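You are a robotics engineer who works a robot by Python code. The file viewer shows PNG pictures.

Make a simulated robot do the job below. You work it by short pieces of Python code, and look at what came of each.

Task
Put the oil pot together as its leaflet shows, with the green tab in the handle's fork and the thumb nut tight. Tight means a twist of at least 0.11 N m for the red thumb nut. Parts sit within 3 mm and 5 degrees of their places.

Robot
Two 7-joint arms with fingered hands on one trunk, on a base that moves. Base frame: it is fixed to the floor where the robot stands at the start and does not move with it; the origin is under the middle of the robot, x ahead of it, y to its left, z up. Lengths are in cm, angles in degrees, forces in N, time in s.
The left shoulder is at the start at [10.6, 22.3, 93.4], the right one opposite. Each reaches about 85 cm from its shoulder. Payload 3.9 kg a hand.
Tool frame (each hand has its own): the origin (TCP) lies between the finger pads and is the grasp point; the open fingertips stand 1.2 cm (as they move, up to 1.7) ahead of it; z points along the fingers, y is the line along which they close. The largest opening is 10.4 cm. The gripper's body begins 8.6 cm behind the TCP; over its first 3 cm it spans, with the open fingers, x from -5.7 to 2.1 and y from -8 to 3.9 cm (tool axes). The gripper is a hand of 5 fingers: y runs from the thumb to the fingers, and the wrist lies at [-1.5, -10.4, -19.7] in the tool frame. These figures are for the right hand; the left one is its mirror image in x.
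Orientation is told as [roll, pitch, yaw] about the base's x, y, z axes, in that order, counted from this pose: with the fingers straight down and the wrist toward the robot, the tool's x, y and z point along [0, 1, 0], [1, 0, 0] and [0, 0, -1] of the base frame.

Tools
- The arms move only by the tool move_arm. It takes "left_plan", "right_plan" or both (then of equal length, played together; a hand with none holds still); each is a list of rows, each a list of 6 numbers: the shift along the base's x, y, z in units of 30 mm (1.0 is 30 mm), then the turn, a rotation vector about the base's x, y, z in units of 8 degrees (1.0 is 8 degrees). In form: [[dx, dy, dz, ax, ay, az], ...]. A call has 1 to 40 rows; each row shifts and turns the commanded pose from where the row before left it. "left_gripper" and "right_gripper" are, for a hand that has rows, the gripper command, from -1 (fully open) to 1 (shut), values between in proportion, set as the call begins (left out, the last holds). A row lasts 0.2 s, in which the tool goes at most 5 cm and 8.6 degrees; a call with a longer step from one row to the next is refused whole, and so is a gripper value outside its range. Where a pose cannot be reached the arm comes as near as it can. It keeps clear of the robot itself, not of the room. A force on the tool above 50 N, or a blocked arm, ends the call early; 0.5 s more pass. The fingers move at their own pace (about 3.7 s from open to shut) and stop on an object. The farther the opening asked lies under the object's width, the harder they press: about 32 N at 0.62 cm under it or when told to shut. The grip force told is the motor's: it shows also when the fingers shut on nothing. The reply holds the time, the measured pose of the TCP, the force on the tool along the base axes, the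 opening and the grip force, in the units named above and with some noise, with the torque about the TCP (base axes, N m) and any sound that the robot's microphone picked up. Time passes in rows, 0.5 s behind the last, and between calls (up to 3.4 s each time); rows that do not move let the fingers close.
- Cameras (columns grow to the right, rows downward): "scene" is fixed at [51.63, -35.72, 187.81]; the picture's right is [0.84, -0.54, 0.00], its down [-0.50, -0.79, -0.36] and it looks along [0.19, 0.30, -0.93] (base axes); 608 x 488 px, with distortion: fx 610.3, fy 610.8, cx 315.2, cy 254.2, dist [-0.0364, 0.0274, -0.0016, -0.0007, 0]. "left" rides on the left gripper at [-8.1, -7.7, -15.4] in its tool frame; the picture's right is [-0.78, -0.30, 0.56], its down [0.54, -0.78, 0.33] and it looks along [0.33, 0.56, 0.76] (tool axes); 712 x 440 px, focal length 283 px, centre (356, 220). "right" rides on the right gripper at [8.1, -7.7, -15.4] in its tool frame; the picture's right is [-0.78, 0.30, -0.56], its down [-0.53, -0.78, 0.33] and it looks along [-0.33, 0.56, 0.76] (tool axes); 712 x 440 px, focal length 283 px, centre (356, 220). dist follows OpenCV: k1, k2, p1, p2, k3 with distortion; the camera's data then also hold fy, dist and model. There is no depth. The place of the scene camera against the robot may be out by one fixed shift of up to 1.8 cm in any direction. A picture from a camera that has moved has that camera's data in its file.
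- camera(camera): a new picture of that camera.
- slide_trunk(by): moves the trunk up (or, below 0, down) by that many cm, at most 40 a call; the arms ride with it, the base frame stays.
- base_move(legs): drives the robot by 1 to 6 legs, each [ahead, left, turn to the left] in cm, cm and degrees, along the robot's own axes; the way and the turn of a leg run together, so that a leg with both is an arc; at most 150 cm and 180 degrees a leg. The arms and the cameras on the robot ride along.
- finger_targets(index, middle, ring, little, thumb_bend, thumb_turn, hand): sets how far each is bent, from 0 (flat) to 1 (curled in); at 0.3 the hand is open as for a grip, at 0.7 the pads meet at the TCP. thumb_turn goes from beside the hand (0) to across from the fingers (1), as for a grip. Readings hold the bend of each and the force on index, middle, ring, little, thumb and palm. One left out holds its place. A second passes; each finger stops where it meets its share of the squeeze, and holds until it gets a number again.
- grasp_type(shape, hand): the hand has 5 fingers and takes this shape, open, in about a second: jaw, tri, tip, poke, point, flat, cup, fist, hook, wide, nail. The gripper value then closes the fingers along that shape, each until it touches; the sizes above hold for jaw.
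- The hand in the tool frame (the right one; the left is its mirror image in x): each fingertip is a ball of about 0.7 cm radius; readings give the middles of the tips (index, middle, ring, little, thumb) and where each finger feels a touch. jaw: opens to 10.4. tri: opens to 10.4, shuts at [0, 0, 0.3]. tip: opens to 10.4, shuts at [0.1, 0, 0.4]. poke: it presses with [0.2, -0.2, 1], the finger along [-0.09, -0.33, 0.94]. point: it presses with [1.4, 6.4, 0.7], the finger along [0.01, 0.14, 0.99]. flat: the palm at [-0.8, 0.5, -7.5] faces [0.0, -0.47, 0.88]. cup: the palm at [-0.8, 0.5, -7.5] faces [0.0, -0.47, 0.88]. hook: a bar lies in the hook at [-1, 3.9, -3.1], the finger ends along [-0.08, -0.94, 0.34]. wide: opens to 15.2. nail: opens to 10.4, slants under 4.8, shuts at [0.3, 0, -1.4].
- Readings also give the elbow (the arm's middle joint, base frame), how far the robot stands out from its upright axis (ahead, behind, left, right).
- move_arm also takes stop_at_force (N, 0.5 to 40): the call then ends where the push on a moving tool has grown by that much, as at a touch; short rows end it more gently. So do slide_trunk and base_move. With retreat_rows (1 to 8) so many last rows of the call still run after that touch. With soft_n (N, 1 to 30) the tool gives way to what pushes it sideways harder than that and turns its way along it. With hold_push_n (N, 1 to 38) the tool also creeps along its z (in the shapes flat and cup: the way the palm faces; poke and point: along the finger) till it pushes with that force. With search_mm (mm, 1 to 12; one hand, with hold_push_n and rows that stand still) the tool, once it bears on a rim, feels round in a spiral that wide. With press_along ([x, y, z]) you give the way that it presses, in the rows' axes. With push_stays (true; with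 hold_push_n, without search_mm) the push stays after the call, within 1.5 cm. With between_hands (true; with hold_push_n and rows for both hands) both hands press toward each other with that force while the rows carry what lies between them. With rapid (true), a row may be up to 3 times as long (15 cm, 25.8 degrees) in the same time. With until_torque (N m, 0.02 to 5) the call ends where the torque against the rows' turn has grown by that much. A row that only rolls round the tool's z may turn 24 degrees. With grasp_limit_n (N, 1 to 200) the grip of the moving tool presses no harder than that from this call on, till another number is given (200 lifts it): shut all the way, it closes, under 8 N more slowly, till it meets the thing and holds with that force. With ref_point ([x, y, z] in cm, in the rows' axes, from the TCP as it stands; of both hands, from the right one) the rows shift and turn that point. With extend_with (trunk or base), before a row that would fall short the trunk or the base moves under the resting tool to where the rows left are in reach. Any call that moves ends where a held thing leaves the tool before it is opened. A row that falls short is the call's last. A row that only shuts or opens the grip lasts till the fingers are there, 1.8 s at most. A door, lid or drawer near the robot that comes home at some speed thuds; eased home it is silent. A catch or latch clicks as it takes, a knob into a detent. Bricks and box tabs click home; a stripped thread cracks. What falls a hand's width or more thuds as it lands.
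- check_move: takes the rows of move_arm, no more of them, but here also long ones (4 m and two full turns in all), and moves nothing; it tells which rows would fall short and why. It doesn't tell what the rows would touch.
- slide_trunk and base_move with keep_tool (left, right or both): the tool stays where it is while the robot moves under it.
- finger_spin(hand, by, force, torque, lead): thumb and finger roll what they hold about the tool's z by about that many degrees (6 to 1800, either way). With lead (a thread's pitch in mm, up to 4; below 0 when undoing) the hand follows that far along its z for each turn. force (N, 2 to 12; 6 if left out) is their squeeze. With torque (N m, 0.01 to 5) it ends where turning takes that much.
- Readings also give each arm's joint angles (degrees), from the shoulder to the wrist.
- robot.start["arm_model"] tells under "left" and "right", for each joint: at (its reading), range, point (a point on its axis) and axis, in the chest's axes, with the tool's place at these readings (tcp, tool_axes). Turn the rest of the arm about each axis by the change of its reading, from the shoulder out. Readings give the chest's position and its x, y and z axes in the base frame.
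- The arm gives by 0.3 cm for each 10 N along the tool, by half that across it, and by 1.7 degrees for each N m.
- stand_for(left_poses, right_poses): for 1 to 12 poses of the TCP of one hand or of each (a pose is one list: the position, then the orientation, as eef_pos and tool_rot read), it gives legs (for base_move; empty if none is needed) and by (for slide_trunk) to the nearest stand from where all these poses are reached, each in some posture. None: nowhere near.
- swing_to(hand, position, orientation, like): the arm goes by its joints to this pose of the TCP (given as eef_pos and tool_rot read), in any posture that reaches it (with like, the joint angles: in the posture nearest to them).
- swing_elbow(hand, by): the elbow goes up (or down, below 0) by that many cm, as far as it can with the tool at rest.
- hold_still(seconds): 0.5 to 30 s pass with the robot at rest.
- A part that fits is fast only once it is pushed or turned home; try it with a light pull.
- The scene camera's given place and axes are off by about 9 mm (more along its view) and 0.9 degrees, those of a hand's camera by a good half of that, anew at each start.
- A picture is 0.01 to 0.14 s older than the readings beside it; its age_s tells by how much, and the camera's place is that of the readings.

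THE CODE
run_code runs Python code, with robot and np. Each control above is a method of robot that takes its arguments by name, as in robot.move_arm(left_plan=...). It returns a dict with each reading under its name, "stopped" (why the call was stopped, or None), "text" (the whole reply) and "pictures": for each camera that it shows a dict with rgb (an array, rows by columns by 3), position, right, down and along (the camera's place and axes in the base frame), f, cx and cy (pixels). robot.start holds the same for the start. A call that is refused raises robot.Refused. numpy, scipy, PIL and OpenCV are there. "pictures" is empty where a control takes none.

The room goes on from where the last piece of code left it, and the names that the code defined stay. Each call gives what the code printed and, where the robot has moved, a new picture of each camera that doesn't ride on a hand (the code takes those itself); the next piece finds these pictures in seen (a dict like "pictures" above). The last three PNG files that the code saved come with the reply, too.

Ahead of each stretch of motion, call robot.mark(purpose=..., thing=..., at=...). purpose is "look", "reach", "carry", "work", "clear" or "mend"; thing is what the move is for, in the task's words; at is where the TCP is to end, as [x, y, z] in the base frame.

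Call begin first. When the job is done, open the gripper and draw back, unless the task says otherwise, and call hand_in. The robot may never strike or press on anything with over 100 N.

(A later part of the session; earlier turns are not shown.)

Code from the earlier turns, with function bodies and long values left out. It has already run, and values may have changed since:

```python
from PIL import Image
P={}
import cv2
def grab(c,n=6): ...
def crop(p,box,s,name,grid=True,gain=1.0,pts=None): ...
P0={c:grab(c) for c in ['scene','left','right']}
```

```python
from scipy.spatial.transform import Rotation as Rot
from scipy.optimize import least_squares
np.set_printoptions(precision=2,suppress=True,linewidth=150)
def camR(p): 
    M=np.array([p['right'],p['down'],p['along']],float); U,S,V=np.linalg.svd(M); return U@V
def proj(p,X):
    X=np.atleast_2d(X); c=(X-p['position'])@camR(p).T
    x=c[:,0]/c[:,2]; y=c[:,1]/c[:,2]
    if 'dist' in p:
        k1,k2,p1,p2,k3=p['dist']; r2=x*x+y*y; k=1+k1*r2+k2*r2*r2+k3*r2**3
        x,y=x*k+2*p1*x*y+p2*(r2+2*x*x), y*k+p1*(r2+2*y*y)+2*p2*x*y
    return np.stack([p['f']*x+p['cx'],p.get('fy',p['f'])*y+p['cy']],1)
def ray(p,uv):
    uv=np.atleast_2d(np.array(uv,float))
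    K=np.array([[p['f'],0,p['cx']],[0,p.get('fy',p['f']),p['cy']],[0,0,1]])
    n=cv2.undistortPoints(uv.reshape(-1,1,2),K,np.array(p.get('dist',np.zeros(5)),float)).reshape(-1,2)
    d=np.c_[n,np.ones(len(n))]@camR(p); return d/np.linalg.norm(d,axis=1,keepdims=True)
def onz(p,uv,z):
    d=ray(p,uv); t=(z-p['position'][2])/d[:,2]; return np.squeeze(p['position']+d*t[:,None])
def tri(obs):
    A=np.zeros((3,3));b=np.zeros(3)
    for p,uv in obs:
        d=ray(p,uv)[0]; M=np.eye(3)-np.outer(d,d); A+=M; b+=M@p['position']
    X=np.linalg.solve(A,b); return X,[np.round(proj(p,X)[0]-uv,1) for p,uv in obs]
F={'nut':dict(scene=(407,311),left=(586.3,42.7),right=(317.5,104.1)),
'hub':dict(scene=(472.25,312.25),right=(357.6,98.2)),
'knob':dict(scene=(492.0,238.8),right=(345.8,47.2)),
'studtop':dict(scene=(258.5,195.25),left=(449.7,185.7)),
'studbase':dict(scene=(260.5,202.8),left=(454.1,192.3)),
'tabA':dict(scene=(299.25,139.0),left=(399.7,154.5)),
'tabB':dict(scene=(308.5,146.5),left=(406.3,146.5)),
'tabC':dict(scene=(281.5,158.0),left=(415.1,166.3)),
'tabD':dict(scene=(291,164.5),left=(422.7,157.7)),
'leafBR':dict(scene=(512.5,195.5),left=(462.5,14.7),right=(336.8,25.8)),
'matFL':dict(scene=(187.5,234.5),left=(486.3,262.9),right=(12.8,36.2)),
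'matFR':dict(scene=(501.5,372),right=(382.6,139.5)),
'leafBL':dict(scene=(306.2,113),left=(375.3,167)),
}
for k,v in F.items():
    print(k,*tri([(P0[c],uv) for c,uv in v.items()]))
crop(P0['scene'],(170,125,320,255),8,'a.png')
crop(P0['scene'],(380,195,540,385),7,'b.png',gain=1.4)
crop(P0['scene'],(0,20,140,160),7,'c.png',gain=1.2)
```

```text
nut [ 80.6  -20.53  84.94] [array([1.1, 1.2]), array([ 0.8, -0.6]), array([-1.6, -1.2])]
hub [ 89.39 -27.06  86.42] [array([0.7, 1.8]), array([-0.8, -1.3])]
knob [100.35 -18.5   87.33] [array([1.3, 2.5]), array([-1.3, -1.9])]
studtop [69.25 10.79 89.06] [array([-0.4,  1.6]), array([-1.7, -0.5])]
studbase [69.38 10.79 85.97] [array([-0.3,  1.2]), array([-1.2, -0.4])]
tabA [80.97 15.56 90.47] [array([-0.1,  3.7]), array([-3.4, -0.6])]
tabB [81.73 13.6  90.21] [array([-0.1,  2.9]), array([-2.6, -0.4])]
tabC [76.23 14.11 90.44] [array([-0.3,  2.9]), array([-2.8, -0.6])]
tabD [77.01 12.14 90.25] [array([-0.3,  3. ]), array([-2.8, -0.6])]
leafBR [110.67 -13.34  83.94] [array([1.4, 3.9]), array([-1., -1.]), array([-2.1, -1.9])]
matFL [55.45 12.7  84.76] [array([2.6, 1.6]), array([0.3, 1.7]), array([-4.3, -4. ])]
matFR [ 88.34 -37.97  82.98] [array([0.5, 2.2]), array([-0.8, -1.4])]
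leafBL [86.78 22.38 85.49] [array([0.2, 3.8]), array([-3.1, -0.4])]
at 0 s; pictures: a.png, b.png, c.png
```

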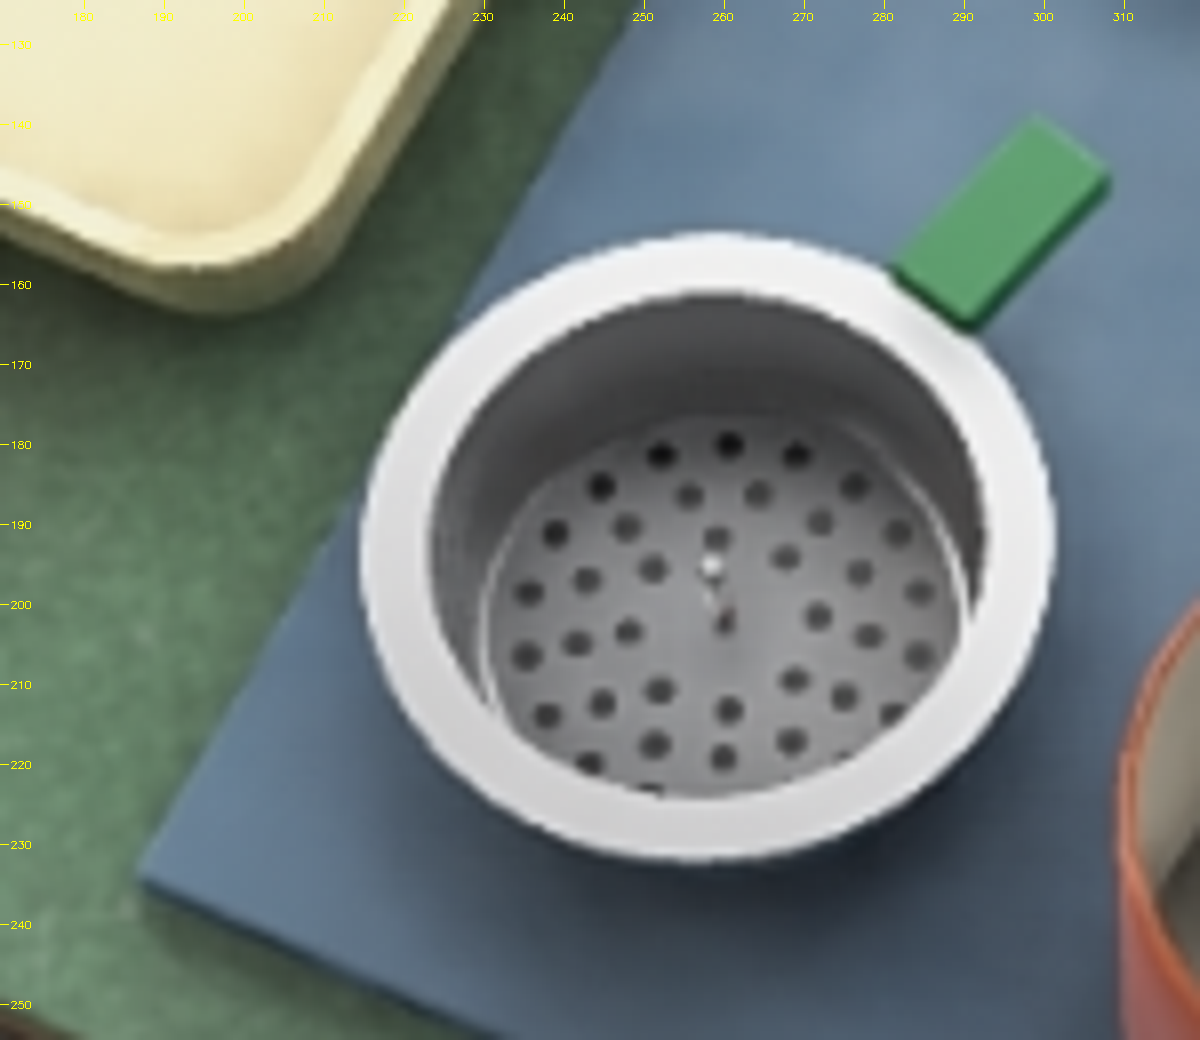

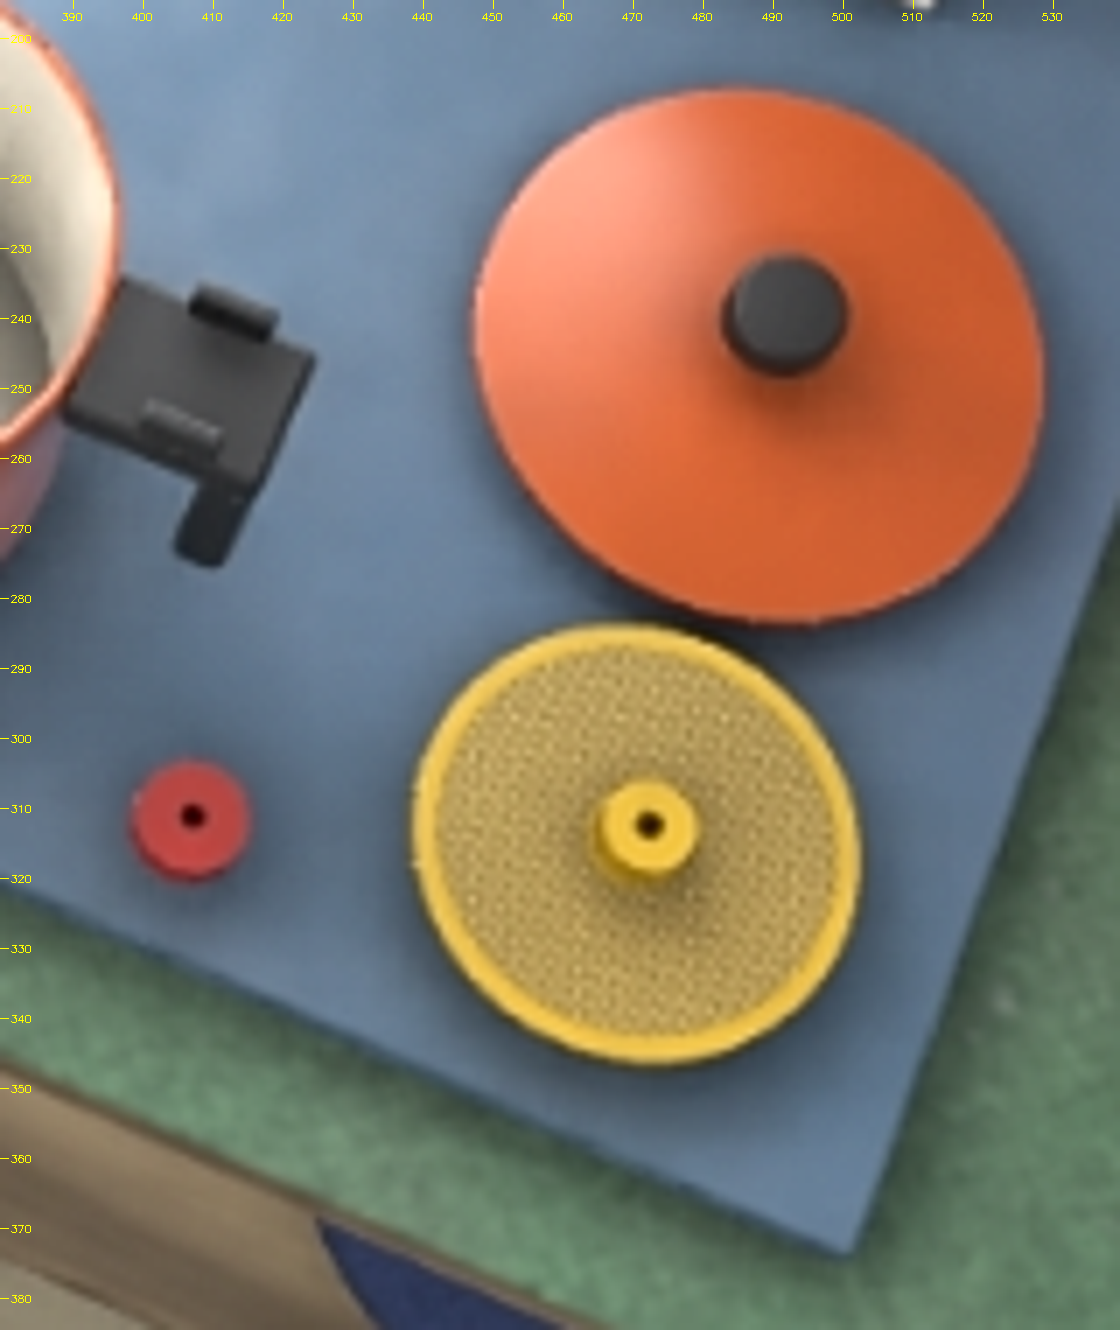

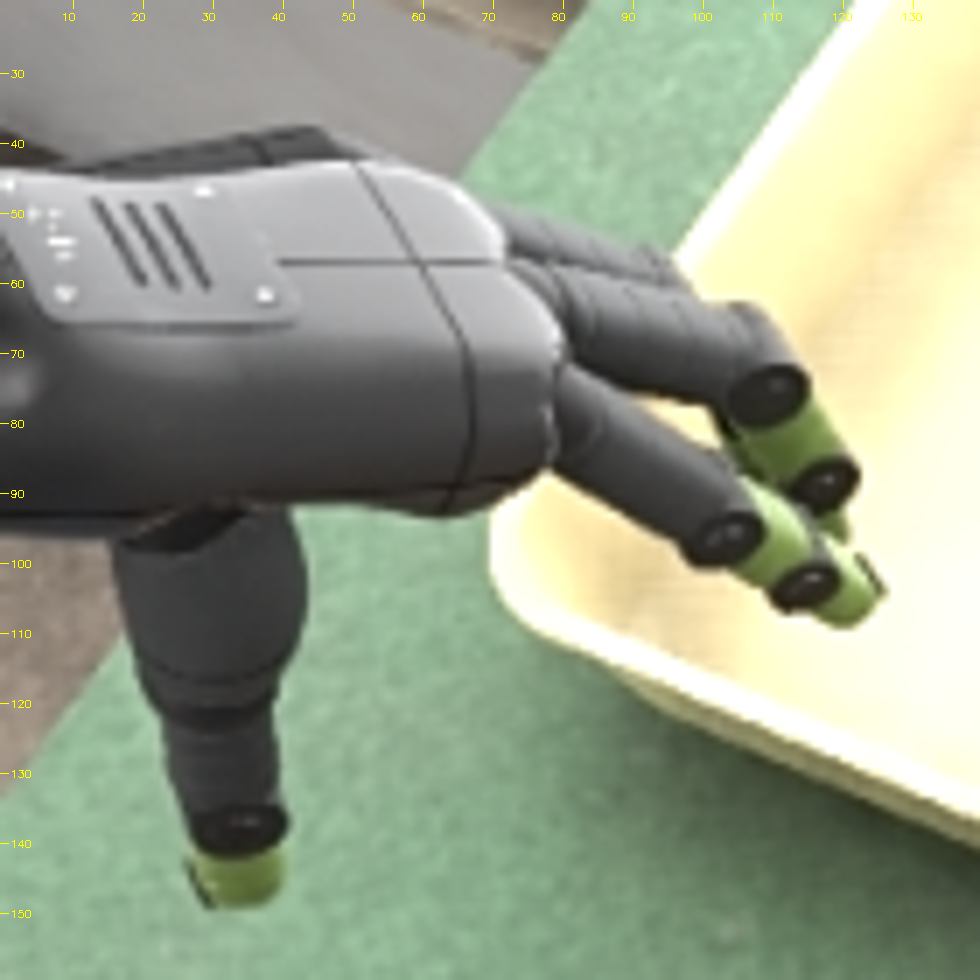

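```python
from scipy.ndimage import map_coordinates, gaussian_filter
R0=np.array([[0,1,0],[1,0,0],[0,0,-1.]]).T
def toolR(rpy): return Rot.from_euler('xyz',rpy,degrees=True).as_matrix()@R0
def rpy_of(R): return Rot.from_matrix(R@R0.T).as_euler('xyz',degrees=True)
S=robot.start
def tips(r,h): return np.array(r[h+'_eef_pos'])+np.array(r[h+'_fingertips'])@toolR(r[h+'_tool_rot']).T
print(proj(P0['scene'],tips(S,'left')),proj(P0['scene'],tips(S,'right')))
print(proj(P0['left'],tips(S,'left')),proj(P0['right'],tips(S,'right')))
CORR={c:np.zeros(6) for c in ['scene','left','right']}
def corr(p,c,v=None):
    v=CORR[c] if v is None else v
    q=dict(p); M=camR(p); q['position']=p['position']+v[:3]@M
    M2=Rot.from_rotvec(np.radians(v[3:])).as_matrix().T@M
    q['right'],q['down'],q['along']=M2; return q
F['matFL']['scene']=(186.5,233.9); F['matFR']['scene']=(501.2,373.7); F['knob']['scene']=(492.3,238.6)
F['tabC']['scene']=(281.3,157.2);F['tabD']['scene']=(290.3,164.2);F['tabB']['scene']=(308.4,145.3);F['tabA']['scene']=(299.1,138.6)
TIPOBS=[('scene',P0['scene'],tips(S,'left')[4],(33.5,143.5)),('scene',P0['scene'],tips(S,'left')[0],(120,104))]
names=list(F)
X0=np.array([tri([(P0[c],uv) for c,uv in F[k].items()])[0] for k in names])
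def res(x):
    cs={c:x[6*i:6*i+6] for i,c in enumerate(CORR)}; X=x[18:].reshape(-1,3); D=dict(zip(names,X))
    Q={c:corr(P0[c],c,cs[c]) for c in cs}; r=[]
    for k in names:
        for c,uv in F[k].items(): r+=list((proj(Q[c],D[k])[0]-uv)/0.5)
    for c,p,T,uv in TIPOBS: r+=list((proj(corr(p,c,cs[c]),T)[0]-uv)/2)
    for c in cs:
        s=1 if c=='scene' else 0.55
        r+=list(cs[c][:3]/(np.array([.5,.5,.8])*s))+list(cs[c][3:]/(0.55*s))
    r+=[(D['matFL'][2]-D['matFR'][2])/.05,(D['leafBL'][2]-D['leafBR'][2])/.05,(D['leafBL'][2]-D['matFR'][2]-.2)/.3]
    r+=[(D['tabA'][2]-D[k][2])/.05 for k in['tabB','tabC','tabD']]
    return np.array(r)
sol=least_squares(res,np.r_[np.zeros(18),X0.ravel()])
print(sol.cost,sol.x[:18].reshape(3,6))
sd=np.sqrt(np.diag(np.linalg.inv(sol.jac.T@sol.jac)))
for k,X,s in zip(names,sol.x[18:].reshape(-1,3),sd[18:].reshape(-1,3)): print(k,X,s)
for i,c in enumerate(CORR): CORR[c]=sol.x[6*i:6*i+6]
print(res(sol.x))
```

```text
[[125.85 113.45]
 [121.1  104.6 ]
 [115.65  93.42]
 [104.63  78.17]
 [ 43.66 150.94]] [[232.88 461.1 ]
 [240.31 473.01]
 [247.83 485.26]
 [250.57 498.48]
 [148.57 521.8 ]]
[[339.4  205.15]
 [323.61 216.51]
 [304.28 225.05]
 [274.21 230.43]
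 [386.64 371.31]] [[371.54 205.88]
 [386.71 217.21]
 [405.74 225.99]
 [436.16 231.56]
 [324.99 370.76]]
16.179310487109642 [[-0.21  0.19  1.69 -0.38  0.46  0.19]
 [-0.25  0.2  -0.97 -0.12  0.01  0.21]
 [ 0.01  0.24  0.13  0.04  0.12 -0.54]]
nut [ 80.56 -21.02  84.54] [0.47 0.29 0.62]
hub [ 89.27 -27.49  86.09] [0.57 0.34 0.63]
knob [100.24 -18.94  86.87] [0.69 0.31 0.66]
studtop [70.05 10.68 86.73] [0.36 0.29 0.62]
studbase [70.2  10.71 83.43] [0.37 0.29 0.67]
tabA [81.84 15.47 88.69] [0.45 0.33 0.58]
tabB [82.52 13.43 88.69] [0.46 0.32 0.58]
tabC [77.02 14.01 88.69] [0.41 0.31 0.58]
tabD [77.65 11.93 88.69] [0.41 0.3  0.58]
leafBR [110.57 -13.75  83.54] [0.81 0.32 0.69]
matFL [55.62 12.82 83.08] [0.25 0.29 0.63]
matFR [ 87.89 -38.42  83.08] [0.57 0.42 0.63]
leafBL [87.77 22.41 83.53] [0.55 0.42 0.68]
[ 0.27 -0.79  0.52 -0.05 -0.4   0.32 -0.12 -0.33  0.28  0.35 -0.   -0.    0.    0.    0.07 -0.32  0.31  0.11  0.2  -0.8   0.78  0.29  0.35  0.96
 -0.99  0.3   0.    0.37 -0.41 -0.05 -0.29  0.64 -0.73 -0.45 -0.22  0.47 -0.53 -0.33  0.77  0.71  0.28  0.23 -1.16 -0.77 -0.11 -0.38  0.07  0.16
  0.13  0.13 -0.42 -0.36  1.03  0.1   0.03 -0.22  0.29  0.09 -0.26  0.07 -1.31  0.55 -0.42  0.38  2.11 -0.69  0.83  0.35 -0.92  0.73 -2.21 -0.4
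  0.04  0.68  0.04  0.88  0.3   0.15  0.41 -1.79  0.06 -0.13  0.86 -0.01  0.09  0.06]
at 0 s; pictures: none, as the robot has not moved
```

```python
def sphere_outline(p,T,r=0.7,n=24):
    d=T-p['position']; d/=np.linalg.norm(d); a=np.cross(d,[0,0,1.]); a/=np.linalg.norm(a); b=np.cross(d,a)
    t=np.linspace(0,2*np.pi,n,endpoint=False); return proj(p,T+r*(np.outer(np.cos(t),a)+np.outer(np.sin(t),b)))
def tipsout(p,r,h): return np.vstack([sphere_outline(p,T) for T in tips(r,h)])
crop(P0['left'],(250,150,440,400),5,'a.png',gain=2.5,pts=tipsout(corr(P0['left'],'left'),S,'left'))
crop(P0['right'],(290,160,480,410),5,'b.png',pts=tipsout(corr(P0['right'],'right'),S,'right'))
crop(P0['scene'],(0,20,140,160),7,'c.png',gain=1.2,pts=tipsout(corr(P0['scene'],'scene'),S,'left'))
```

```text
at 0 s; pictures: a.png, b.png, c.png
```

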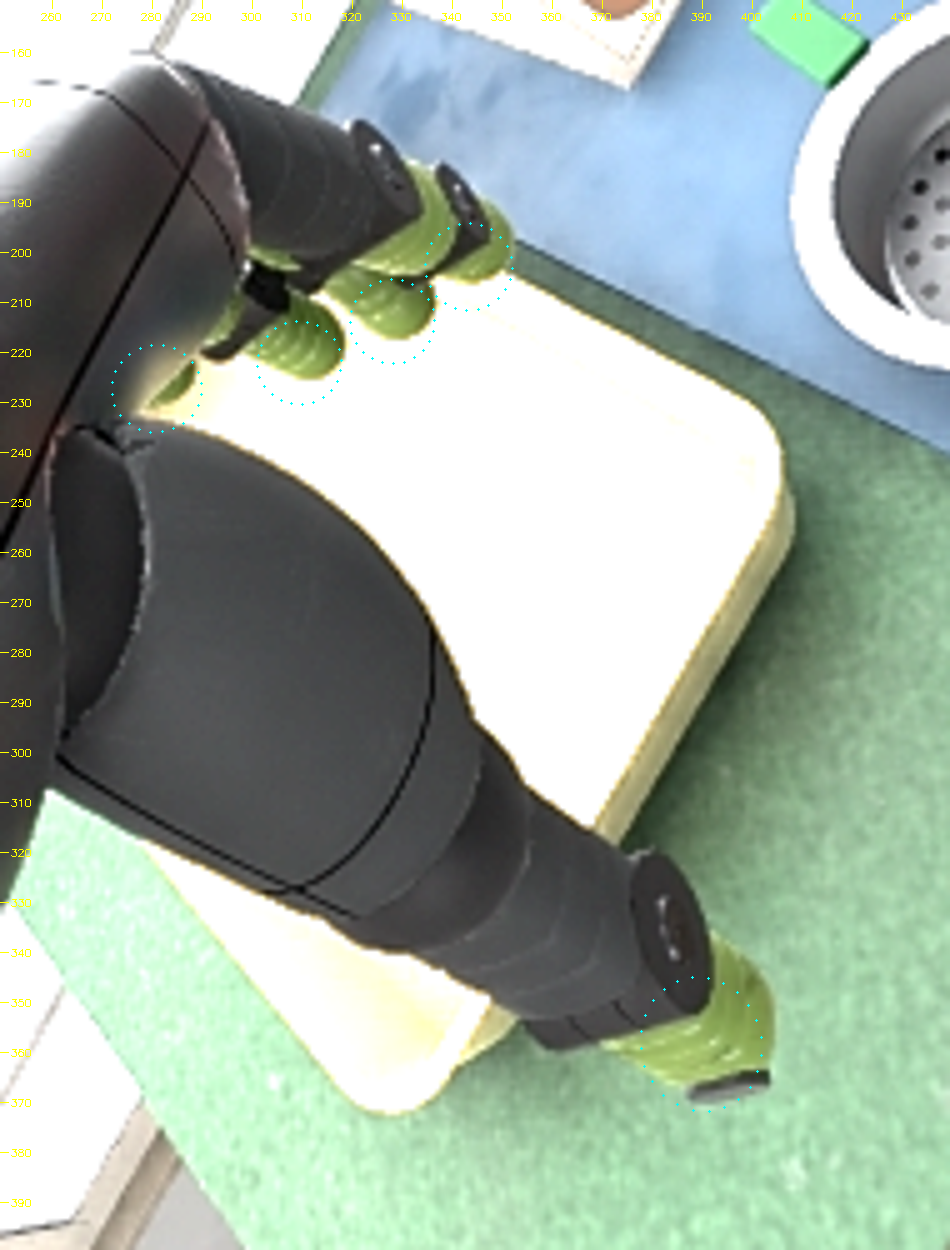

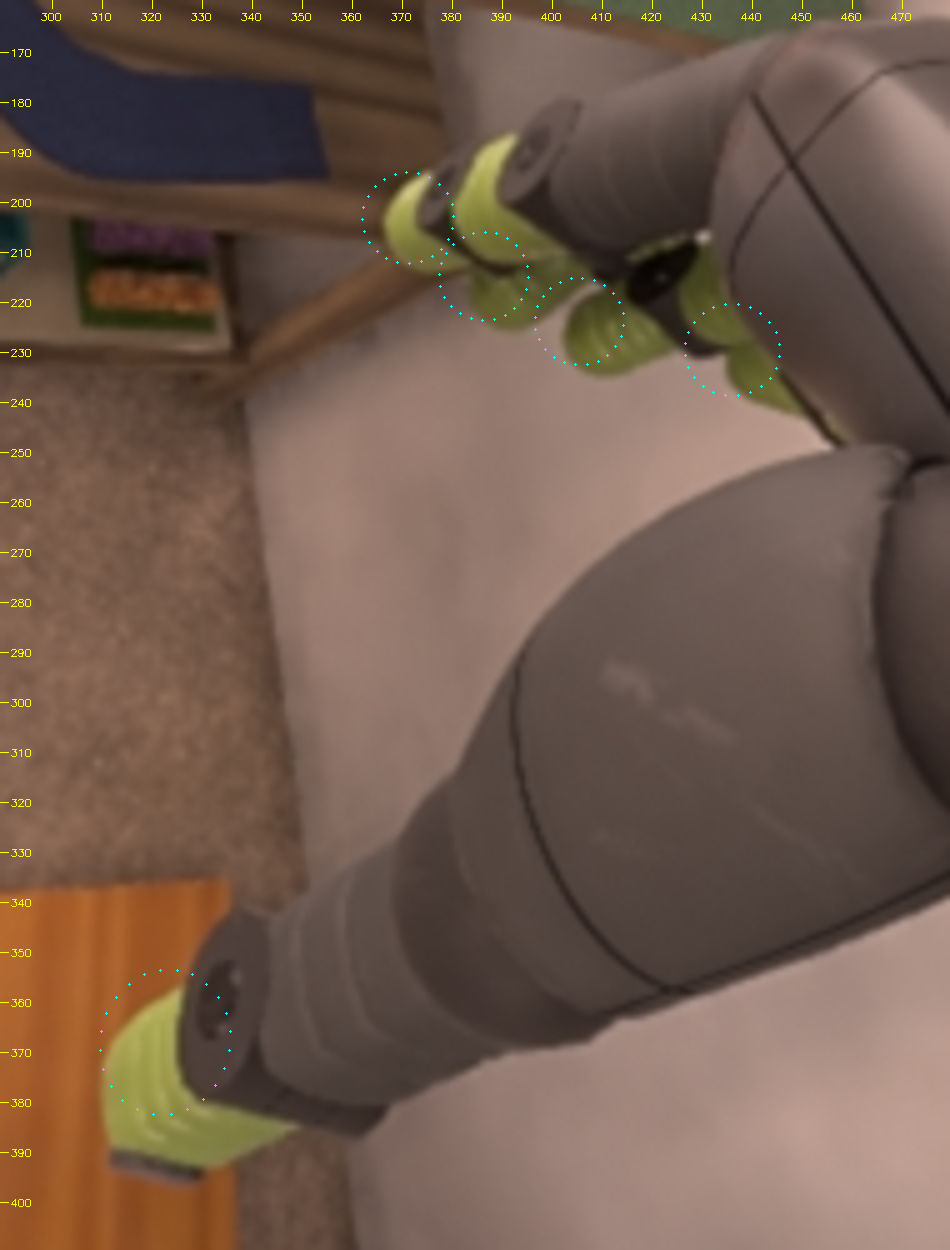

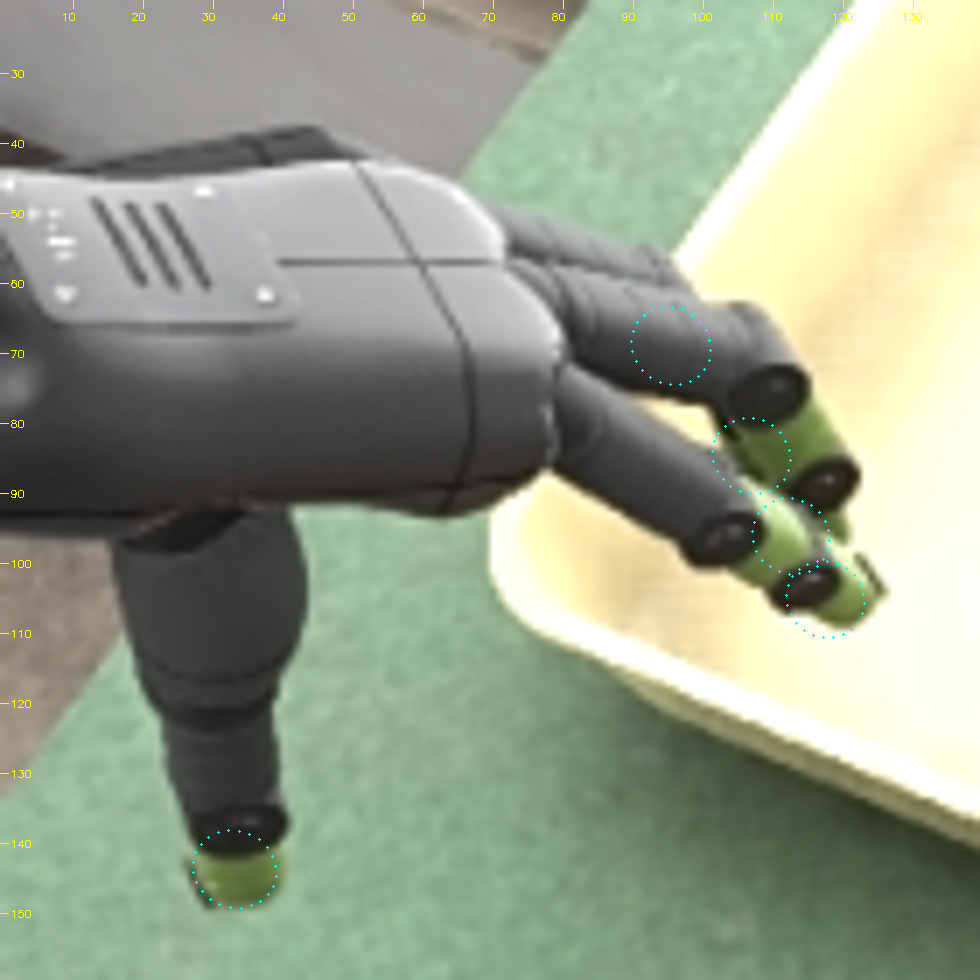

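```python
TIPOBS=[('scene',P0['scene'],tips(S,'left')[4],(33.8,143.3)),('scene',P0['scene'],tips(S,'left')[0],(119.8,104.2))]
for i,uv in zip([0,1,2,4],[(344.5,198.5),(329,210),(311,218),(391,354)]): TIPOBS.append(('left',P0['left'],tips(S,'left')[i],uv))
for i,uv in zip([0,1,2,4],[(374.5,206),(391.5,217.7),(410.3,226.7),(324,378)]): TIPOBS.append(('right',P0['right'],tips(S,'right')[i],uv))
MIR=[((308,327.3),(423,357.5)),((326,182),(396.5,190)),((138.5,317),(655,416)),((286.5,183),(448,192))]
def circ(c,t): return np.stack([c[0]+c[3]*np.cos(t),c[1]+c[3]*np.sin(t),np.full(len(t),c[2])],1)
def edges(p,c,arc=(0,360),n=72,w=3.0,fn=None,sign=0,thr=6):
    # p corrected picture; returns subpixel edge points close to the projected circle
    t=np.radians(np.linspace(arc[0],arc[1],n,endpoint=False)); uv=proj(p,circ(c,t)); tg=proj(p,circ(c,t+1e-3))-uv
    nr=np.stack([tg[:,1],-tg[:,0]],1); nr/=np.linalg.norm(nr,axis=1,keepdims=True)
    ce=proj(p,np.array(c[:3]))[0]; nr*=np.sign(((uv-ce)*nr).sum(1))[:,None]
    img=p['rgb'].astype(float); ch=[fn(img)] if fn else [img[...,i] for i in range(3)]
    s=np.arange(-w,w+.01,.1); out=[]; H,W=img.shape[:2]
    for u,m in zip(uv,nr):
        if not(w+1<u[0]<W-w-2 and w+1<u[1]<H-w-2): continue
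        def smp(o): 
            q=u+np.outer(s+o,m); return np.array([map_coordinates(a,[q[:,1],q[:,0]],order=1) for a in ch])
        g=smp(.6)-smp(-.6); g=g[0]*sign if sign else np.linalg.norm(g,axis=0)
        g=gaussian_filter(g,3); i=g.argmax()
        if g[i]>thr and 1<i<len(s)-2: out.append(u+s[i]*m)
    return np.array(out)
def fit2d(p,uv,z):
    X=onz(p,uv,z); f=least_squares(lambda c:np.hypot(X[:,0]-c[0],X[:,1]-c[1])-c[2],[*X[:,:2].mean(0),5],loss='soft_l1',f_scale=.03); return np.array([f.x[0],f.x[1],z,f.x[2]])
def cres(p,c,uv):
    X=onz(p,uv,c[2]); t=np.arctan2(X[:,1]-c[1],X[:,0]-c[0]); a=proj(p,circ(c,t)); tg=proj(p,circ(c,t+1e-3))-a
    tg/=np.linalg.norm(tg,axis=1,keepdims=True); d=uv-a; return d[:,0]*tg[:,1]-d[:,1]*tg[:,0]
Q={c:corr(P0[c],c) for c in P0}
man={'str_out':{'scene':[(214.3,194),(258,153.2),(301.5,191),(257,232),(226,166),(290,218)],'left':[(408,190),(458,144.7),(494.6,177),(444,223.3),(423,157.5)]},
'str_in':{'scene':[(223,193),(259,161),(292.5,192),(257,224)],'left':[(415.7,188),(457,152.5),(484.5,178),(444,214.5)]},
'pot':{'scene':[(309,224),(352,184.7),(396.5,225),(353,265.3)],'left':[(455.4,82),(525,28.2),(554.3,52),(485,104.5)],'right':[(306,26),(288,43.3),(224,3),(294,2)]},
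'lid':{'scene':[(447,241),(485,207),(528.7,248),(492,283.5)],'right':[(365,69),(354,82),(320,59),(330,30.5)]},
'mesh':{'scene':[(438.2,312),(468,283.3),(502.5,317),(473,346.4)],'right':[(333.3,93),(345,81.3),(374,111),(362,123.8)]},
}
for k,v in man.items():
    for c,uv in v.items():
        print(k,c,[fit2d(Q[c],uv,z) for z in ({'pot':(93,95),'lid':(83.5,84.5),'mesh':(83,84)}.get(k,(87,89)))])
```

```text
str_out scene [array([70.25, 11.24, 87.  ,  7.87]), array([69.88, 10.3 , 89.  ,  7.71])]
str_out left [array([70.71, 10.7 , 87.  ,  7.93]), array([69.47, 10.67, 89.  ,  7.59])]
str_in scene [array([70.21, 11.18, 87.  ,  6.28]), array([69.84, 10.24, 89.  ,  6.15])]
str_in left [array([70.68, 10.68, 87.  ,  6.28]), array([69.44, 10.65, 89.  ,  6.01])]
pot scene [array([79.29, -5.25, 93.  ,  7.27]), array([78.7 , -5.89, 95.  ,  7.12])]
pot left [array([80.43, -6.65, 93.  ,  7.38]), array([78.54, -5.84, 95.  ,  7.02])]
pot right [array([81.38, -5.01, 93.  ,  7.45]), array([78.35, -5.95, 95.  ,  7.  ])]
lid scene [array([100.49, -18.82,  83.5 ,   7.45]), array([100.02, -18.98,  84.5 ,   7.37])]
lid right [array([101.57, -19.01,  83.5 ,   7.59]), array([ 99.92, -19.05,  84.5 ,   7.41])]
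mesh scene [array([ 89.92, -27.38,  83.  ,   5.66]), array([ 89.55, -27.46,  84.  ,   5.61])]
mesh right [array([ 91.67, -27.84,  83.  ,   5.96]), array([ 90.27, -27.67,  84.  ,   5.82])]
at 0 s; pictures: none, as the robot has not moved
```

```python
# general bundle: views {name:(cam,pic)}, points {name:{view:uv}}, circles {name:{view:edgepts}}
V={c+'0':(c,P0[c]) for c in P0}
PT={k:{c+'0':uv for c,uv in v.items()} for k,v in F.items()}
PX=dict(zip(names,sol.x[18:].reshape(-1,3)))
CE={};CX={}
z0={'str_out':88.1,'str_in':88.1,'pot':94.8,'lid':84.4,'mesh':84.5}
for k,v in man.items():
    CE[k]={}
    for c,uv in v.items():
        cc=fit2d(Q[c],uv,z0[k])
        if c=='scene': CX[k]=cc
        if k=='pot': continue
        e=edges(Q[c],cc,w=1.6); cc=fit2d(Q[c],e,z0[k]); e=e[np.abs(cres(Q[c],cc,e))<.5]; CE[k][c+'0']=e; print(k,c,len(e),cc)
# pot: inner edge orange->cream
del CE['pot']; CE['pot_in']={}
for c,uv in man['pot'].items():
    cc=fit2d(Q[c],uv,94.8); cc[3]-=.25
    e=edges(Q[c],cc,w=2.2,fn=lambda a:255*(a[...,0]-a[...,1])/(a[...,0]+a[...,1]+1),sign=1); cc=fit2d(Q[c],e,94.8); e=e[np.abs(cres(Q[c],cc,e))<.5]; CE['pot_in'][c+'0']=e; print(c,len(e),cc); CX['pot_in']=cc
del CX['pot']
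def extra(D,C):
    r=[(D['matFL'][2]-D['matFR'][2])/.05,(D['leafBL'][2]-D['leafBR'][2])/.05,(D['leafBL'][2]-D['matFR'][2]-.2)/.3]
    r+=[(D['tabA'][2]-D[k][2])/.05 for k in['tabB','tabC','tabD']]
    r+=list((C['str_out'][:3]-C['str_in'][:3])/[.03,.03,.1])+list((C['str_in'][:2]-D['studtop'][:2])/.03)+list((D['studbase'][:2]-D['studtop'][:2])/.03)
    r+=list((C['lid'][:2]-D['knob'][:2])/.03)+list((C['mesh'][:2]-D['hub'][:2])/.03)
    return r
EXTRA=[extra]
def toolpt(r,h,x): return np.array(r[h+'_eef_pos'])+toolR(r[h+'_tool_rot'])@x
MX=np.array([[1.5,-5,-6],[1.5,6,-3],[3,-7,-12],[2,2,-8.]])
VC={}
def bundle(show=True):
    global MX
    pn=list(PT);cn=list(CE);vn=[v for v in V if V[v][0]!='scene']
    def unpack(x):
        cs={c:x[6*i:6*i+6] for i,c in enumerate(CORR)}; o=18
        D=dict(zip(pn,x[o:o+3*len(pn)].reshape(-1,3))); o+=3*len(pn)
        C=dict(zip(cn,x[o:o+4*len(cn)].reshape(-1,4))); o+=4*len(cn)
        W=dict(zip(vn,x[o:o+6*len(vn)].reshape(-1,6))); o+=6*len(vn)
        return cs,D,C,W,x[o:].reshape(-1,3)
    def res(x,rep=False):
        cs,D,C,W,M=unpack(x); Q={v:corr(p,c,cs[c]+W.get(v,0)) for v,(c,p) in V.items()}; r=[]
        for k in pn:
            for v,uv in PT[k].items():
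                e=proj(Q[v],D[k])[0]-uv; r+=list(e/0.5)
                if rep and np.abs(e).max()>1: print('  res',k,v,e)
        for k in cn:
            for v,uv in CE[k].items():
                e=cres(Q[v],C[k],uv); r+=list(e/0.35*np.sqrt(min(1,8/len(uv))))
                if rep and np.sqrt((e**2).mean())>.4: print('  cres',k,v,e.mean(),e.std())
        for c,p,T,uv in TIPOBS:
            e=proj(corr(p,c,cs[c]),T)[0]-uv; r+=list(e/1.5)
            if rep and np.abs(e).max()>2: print('  tip',c,uv,e)
        for m,(ul,ur) in zip(M,MIR):
            r+=list((proj(corr(P0['left'],'left',cs['left']),toolpt(S,'left',m*[-1,1,1]))[0]-ul)/2)+list((proj(corr(P0['right'],'right',cs['right']),toolpt(S,'right',m))[0]-ur)/2)
        r+=list(((M-np.array([[1.5,-5,-6],[1.5,6,-3],[3,-7,-12],[2,2,-8.]]))/2).ravel())
        for c in cs:
            s=1 if c=='scene' else 0.55
            r+=list(cs[c][:3]/(np.array([.6,.6,1.])*s))+list(cs[c][3:]/(0.55*s))
        for v in vn: r+=list(W[v]/np.array([.03,.03,.03,.06,.06,.06]))
        for f in EXTRA: r+=f(D,C)
        return np.array(r)
    x0=np.concatenate([*CORR.values(),*[PX[k] for k in pn],*[CX[k] for k in cn],*[VC.get(v,np.zeros(6)) for v in vn],MX.ravel()])
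    s=least_squares(res,x0,loss='soft_l1',f_scale=2,max_nfev=25)
    sd=np.sqrt(np.diag(np.linalg.pinv(s.jac.T@s.jac)))
    cs,D,C,W,M=unpack(s.x); scs,sD,sC,_,_=unpack(sd); res(s.x,True)
    CORR.update(cs);PX.update(D);CX.update(C);VC.update(W);MX=M
    print('cost',s.cost)
    for c in cs: print(c,cs[c],scs[c])
    if show:
        for k in pn: print(k,D[k],sD[k])
        for k in cn: print(k,C[k],sC[k])
bundle(); print(MX)
```

```text
str_out scene 68 [70.02 10.63 88.1   7.74]
str_out left 72 [69.98 10.69 88.1   7.68]
str_in scene 68 [70.01 10.62 88.1   6.21]
str_in left 70 [69.99 10.68 88.1   6.16]
lid scene 72 [100.09 -19.    84.4    7.33]
lid right 50 [ 99.97 -18.96  84.4    7.45]
mesh scene 72 [ 89.35 -27.53  84.5    5.52]
mesh right 65 [ 89.61 -27.57  84.5    5.69]
scene 47 [78.66 -6.16 94.8   6.79]
left 45 [78.67 -6.02 94.8   6.77]
right 36 [78.59 -5.8  94.8   6.98]
cost 51.772498204900295
scene [-0.93 -0.03  2.63 -0.39  0.62  0.36] [0.38 0.31 0.37 0.18 0.25 0.16]
left [-0.28  0.61 -0.58 -0.09 -0.13  0.43] [0.08 0.08 0.13 0.18 0.18 0.16]
right [-0.05 -0.16  0.47 -0.23 -0.44 -0.76] [0.07 0.08 0.13 0.16 0.16 0.16]
nut [ 80.3  -20.47  84.13] [0.35 0.16 0.4 ]
hub [ 89.01 -26.95  85.59] [0.41 0.2  0.38]
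knob [100.   -18.41  86.25] [0.5  0.17 0.41]
studtop [69.96 11.17 86.28] [0.25 0.14 0.38]
studbase [69.97 11.17 83.2 ] [0.25 0.14 0.41]
tabA [81.72 15.91 88.29] [0.33 0.2  0.36]
tabB [82.39 13.87 88.3 ] [0.33 0.19 0.36]
tabC [76.91 14.46 88.29] [0.3  0.18 0.36]
tabD [77.52 12.38 88.29] [0.3  0.17 0.36]
leafBR [110.28 -13.27  83.01] [0.6  0.19 0.44]
matFL [55.6  13.34 82.64] [0.18 0.16 0.39]
matFR [ 87.58 -37.79  82.64] [0.42 0.27 0.39]
leafBL [87.72 22.88 83.01] [0.4  0.27 0.44]
str_out [69.95 11.18 87.55  7.71] [0.24 0.14 0.34 0.05]
str_in [69.95 11.17 87.54  6.18] [0.24 0.14 0.34 0.04]
lid [100.   -18.42  83.57   7.35] [0.5  0.17 0.42 0.06]
mesh [ 89.01 -26.95  84.23   5.52] [0.41 0.19 0.37 0.04]
pot_in [78.48 -5.59 94.34  6.77] [0.28 0.11 0.29 0.04]
[[  0.03  -4.6   -6.51]
 [  1.04   5.53  -2.62]
 [  2.75  -5.93 -13.55]
 [  1.66   1.83  -7.9 ]]
at 0 s; pictures: none, as the robot has not moved
```

```python
Q={c:corr(P0[c],c) for c in P0}
th=np.radians(32.0); U=np.array([[np.cos(th),np.sin(th),0],[-np.sin(th),np.cos(th),0],[0,0,1]])
def show(n,X): X=np.atleast_2d(X); print(n,X.round(1).tolist(),' uv:',(X@U.T)[:,:2].round(1).tolist())
show('wall-floor',onz(Q['right'],[(339,240),(348,320),(364,436)],0))
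for z in (0,45,75): show('wood z%d'%z,onz(Q['right'],[(246,341),(335,336),(237,439),(338,439)],z))
show('table edge',onz(Q['scene'],[(0,175),(300,315),(607,450)],81.7))
show('table right end',onz(Q['right'],[(463,162),(452,120)],81.7))
for z in (15,25,30): show('base rim',onz(Q['scene'],[(0,407),(35,380),(80,371),(130,385),(170,425),(181,460)],z))
show('fork',onz(Q['scene'],[(408.5,235.5),(419,239.7),(400.8,252.3),(411,256.6)],95.3))
show('handle',onz(Q['scene'],[(397,233.8),(424.7,245.2),(415.7,263.7),(388.5,252.7)],94.2))
show('leaf top',[tri([(Q['scene'],(595,40)),(Q['scene'],(595,40))])[0]] if 0 else onz(Q['scene'],[(595,40)],108))
crop(P0['scene'],(375,215,445,285),14,'a.png',gain=2.2)
crop(P0['right'],(0,220,480,440),3,'b.png')
crop(P0['left'],(495,0,565,45),16,'c.png',gain=4)
```

```text
wall-floor [[104.8, -69.6, 0.0], [69.5, -90.6, 0.0], [27.8, -117.1, 0.0]]  uv: [[52.0, -114.6], [10.9, -113.6], [-38.4, -114.0]]
wood z0 [[42.9, -49.8, 0.0], [60.0, -86.7, 0.0], [13.8, -63.3, 0.0], [23.6, -104.3, 0.0]]  uv: [[10.0, -65.0], [4.9, -105.3], [-21.9, -61.0], [-35.2, -101.0]]
wood z45 [[38.9, -39.3, 45.0], [49.9, -63.0, 45.0], [20.2, -48.0, 45.0], [26.6, -74.3, 45.0]]  uv: [[12.2, -54.0], [8.9, -79.9], [-8.3, -51.4], [-16.9, -77.1]]
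wood z75 [[36.3, -32.3, 75.0], [43.2, -47.2, 75.0], [24.5, -37.8, 75.0], [28.5, -54.4, 75.0]]  uv: [[13.6, -46.7], [11.6, -62.9], [0.8, -45.0], [-4.6, -61.2]]
table edge [[31.6, 43.8, 81.7], [64.8, -10.5, 81.7], [94.6, -57.3, 81.7]]  uv: [[50.0, 20.4], [49.4, -43.2], [49.9, -98.7]]
table right end [[106.2, -66.3, 81.7], [120.2, -58.4, 81.7]]  uv: [[54.9, -112.5], [71.0, -113.2]]
base rim [[-9.4, 27.7, 15.0], [1.7, 29.3, 15.0], [13.3, 24.8, 15.0], [23.3, 13.7, 15.0], [27.4, -1.7, 15.0], [25.5, -11.3, 15.0]]  uv: [[6.7, 28.5], [17.0, 23.9], [24.4, 13.9], [27.0, -0.7], [22.3, -16.0], [15.7, -23.1]]
base rim [[-5.9, 24.1, 25.0], [4.6, 25.6, 25.0], [15.6, 21.3, 25.0], [24.9, 10.9, 25.0], [28.8, -3.6, 25.0], [27.0, -12.6, 25.0]]  uv: [[7.8, 23.5], [17.5, 19.2], [24.5, 9.8], [26.9, -4.0], [22.5, -18.4], [16.2, -25.0]]
base rim [[-4.1, 22.3, 30.0], [6.1, 23.7, 30.0], [16.7, 19.6, 30.0], [25.8, 9.5, 30.0], [29.5, -4.6, 30.0], [27.8, -13.3, 30.0]]  uv: [[8.3, 21.0], [17.7, 16.9], [24.5, 7.7], [26.9, -5.6], [22.6, -19.6], [16.5, -26.0]]
fork [[84.6, -12.1, 95.3], [85.6, -13.6, 95.3], [81.9, -13.7, 95.3], [82.8, -15.2, 95.3]]  uv: [[65.4, -55.1], [65.4, -56.9], [62.2, -55.0], [62.2, -56.8]]
handle [[83.6, -10.6, 94.2], [86.2, -14.6, 94.2], [83.1, -16.3, 94.2], [80.6, -12.5, 94.2]]  uv: [[65.3, -53.3], [65.4, -58.1], [61.8, -57.9], [61.7, -53.3]]
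leaf top [[124.5, -4.5, 108.0]]  uv: [[103.2, -69.8]]
at 0 s; pictures: a.png, b.png, c.png
```

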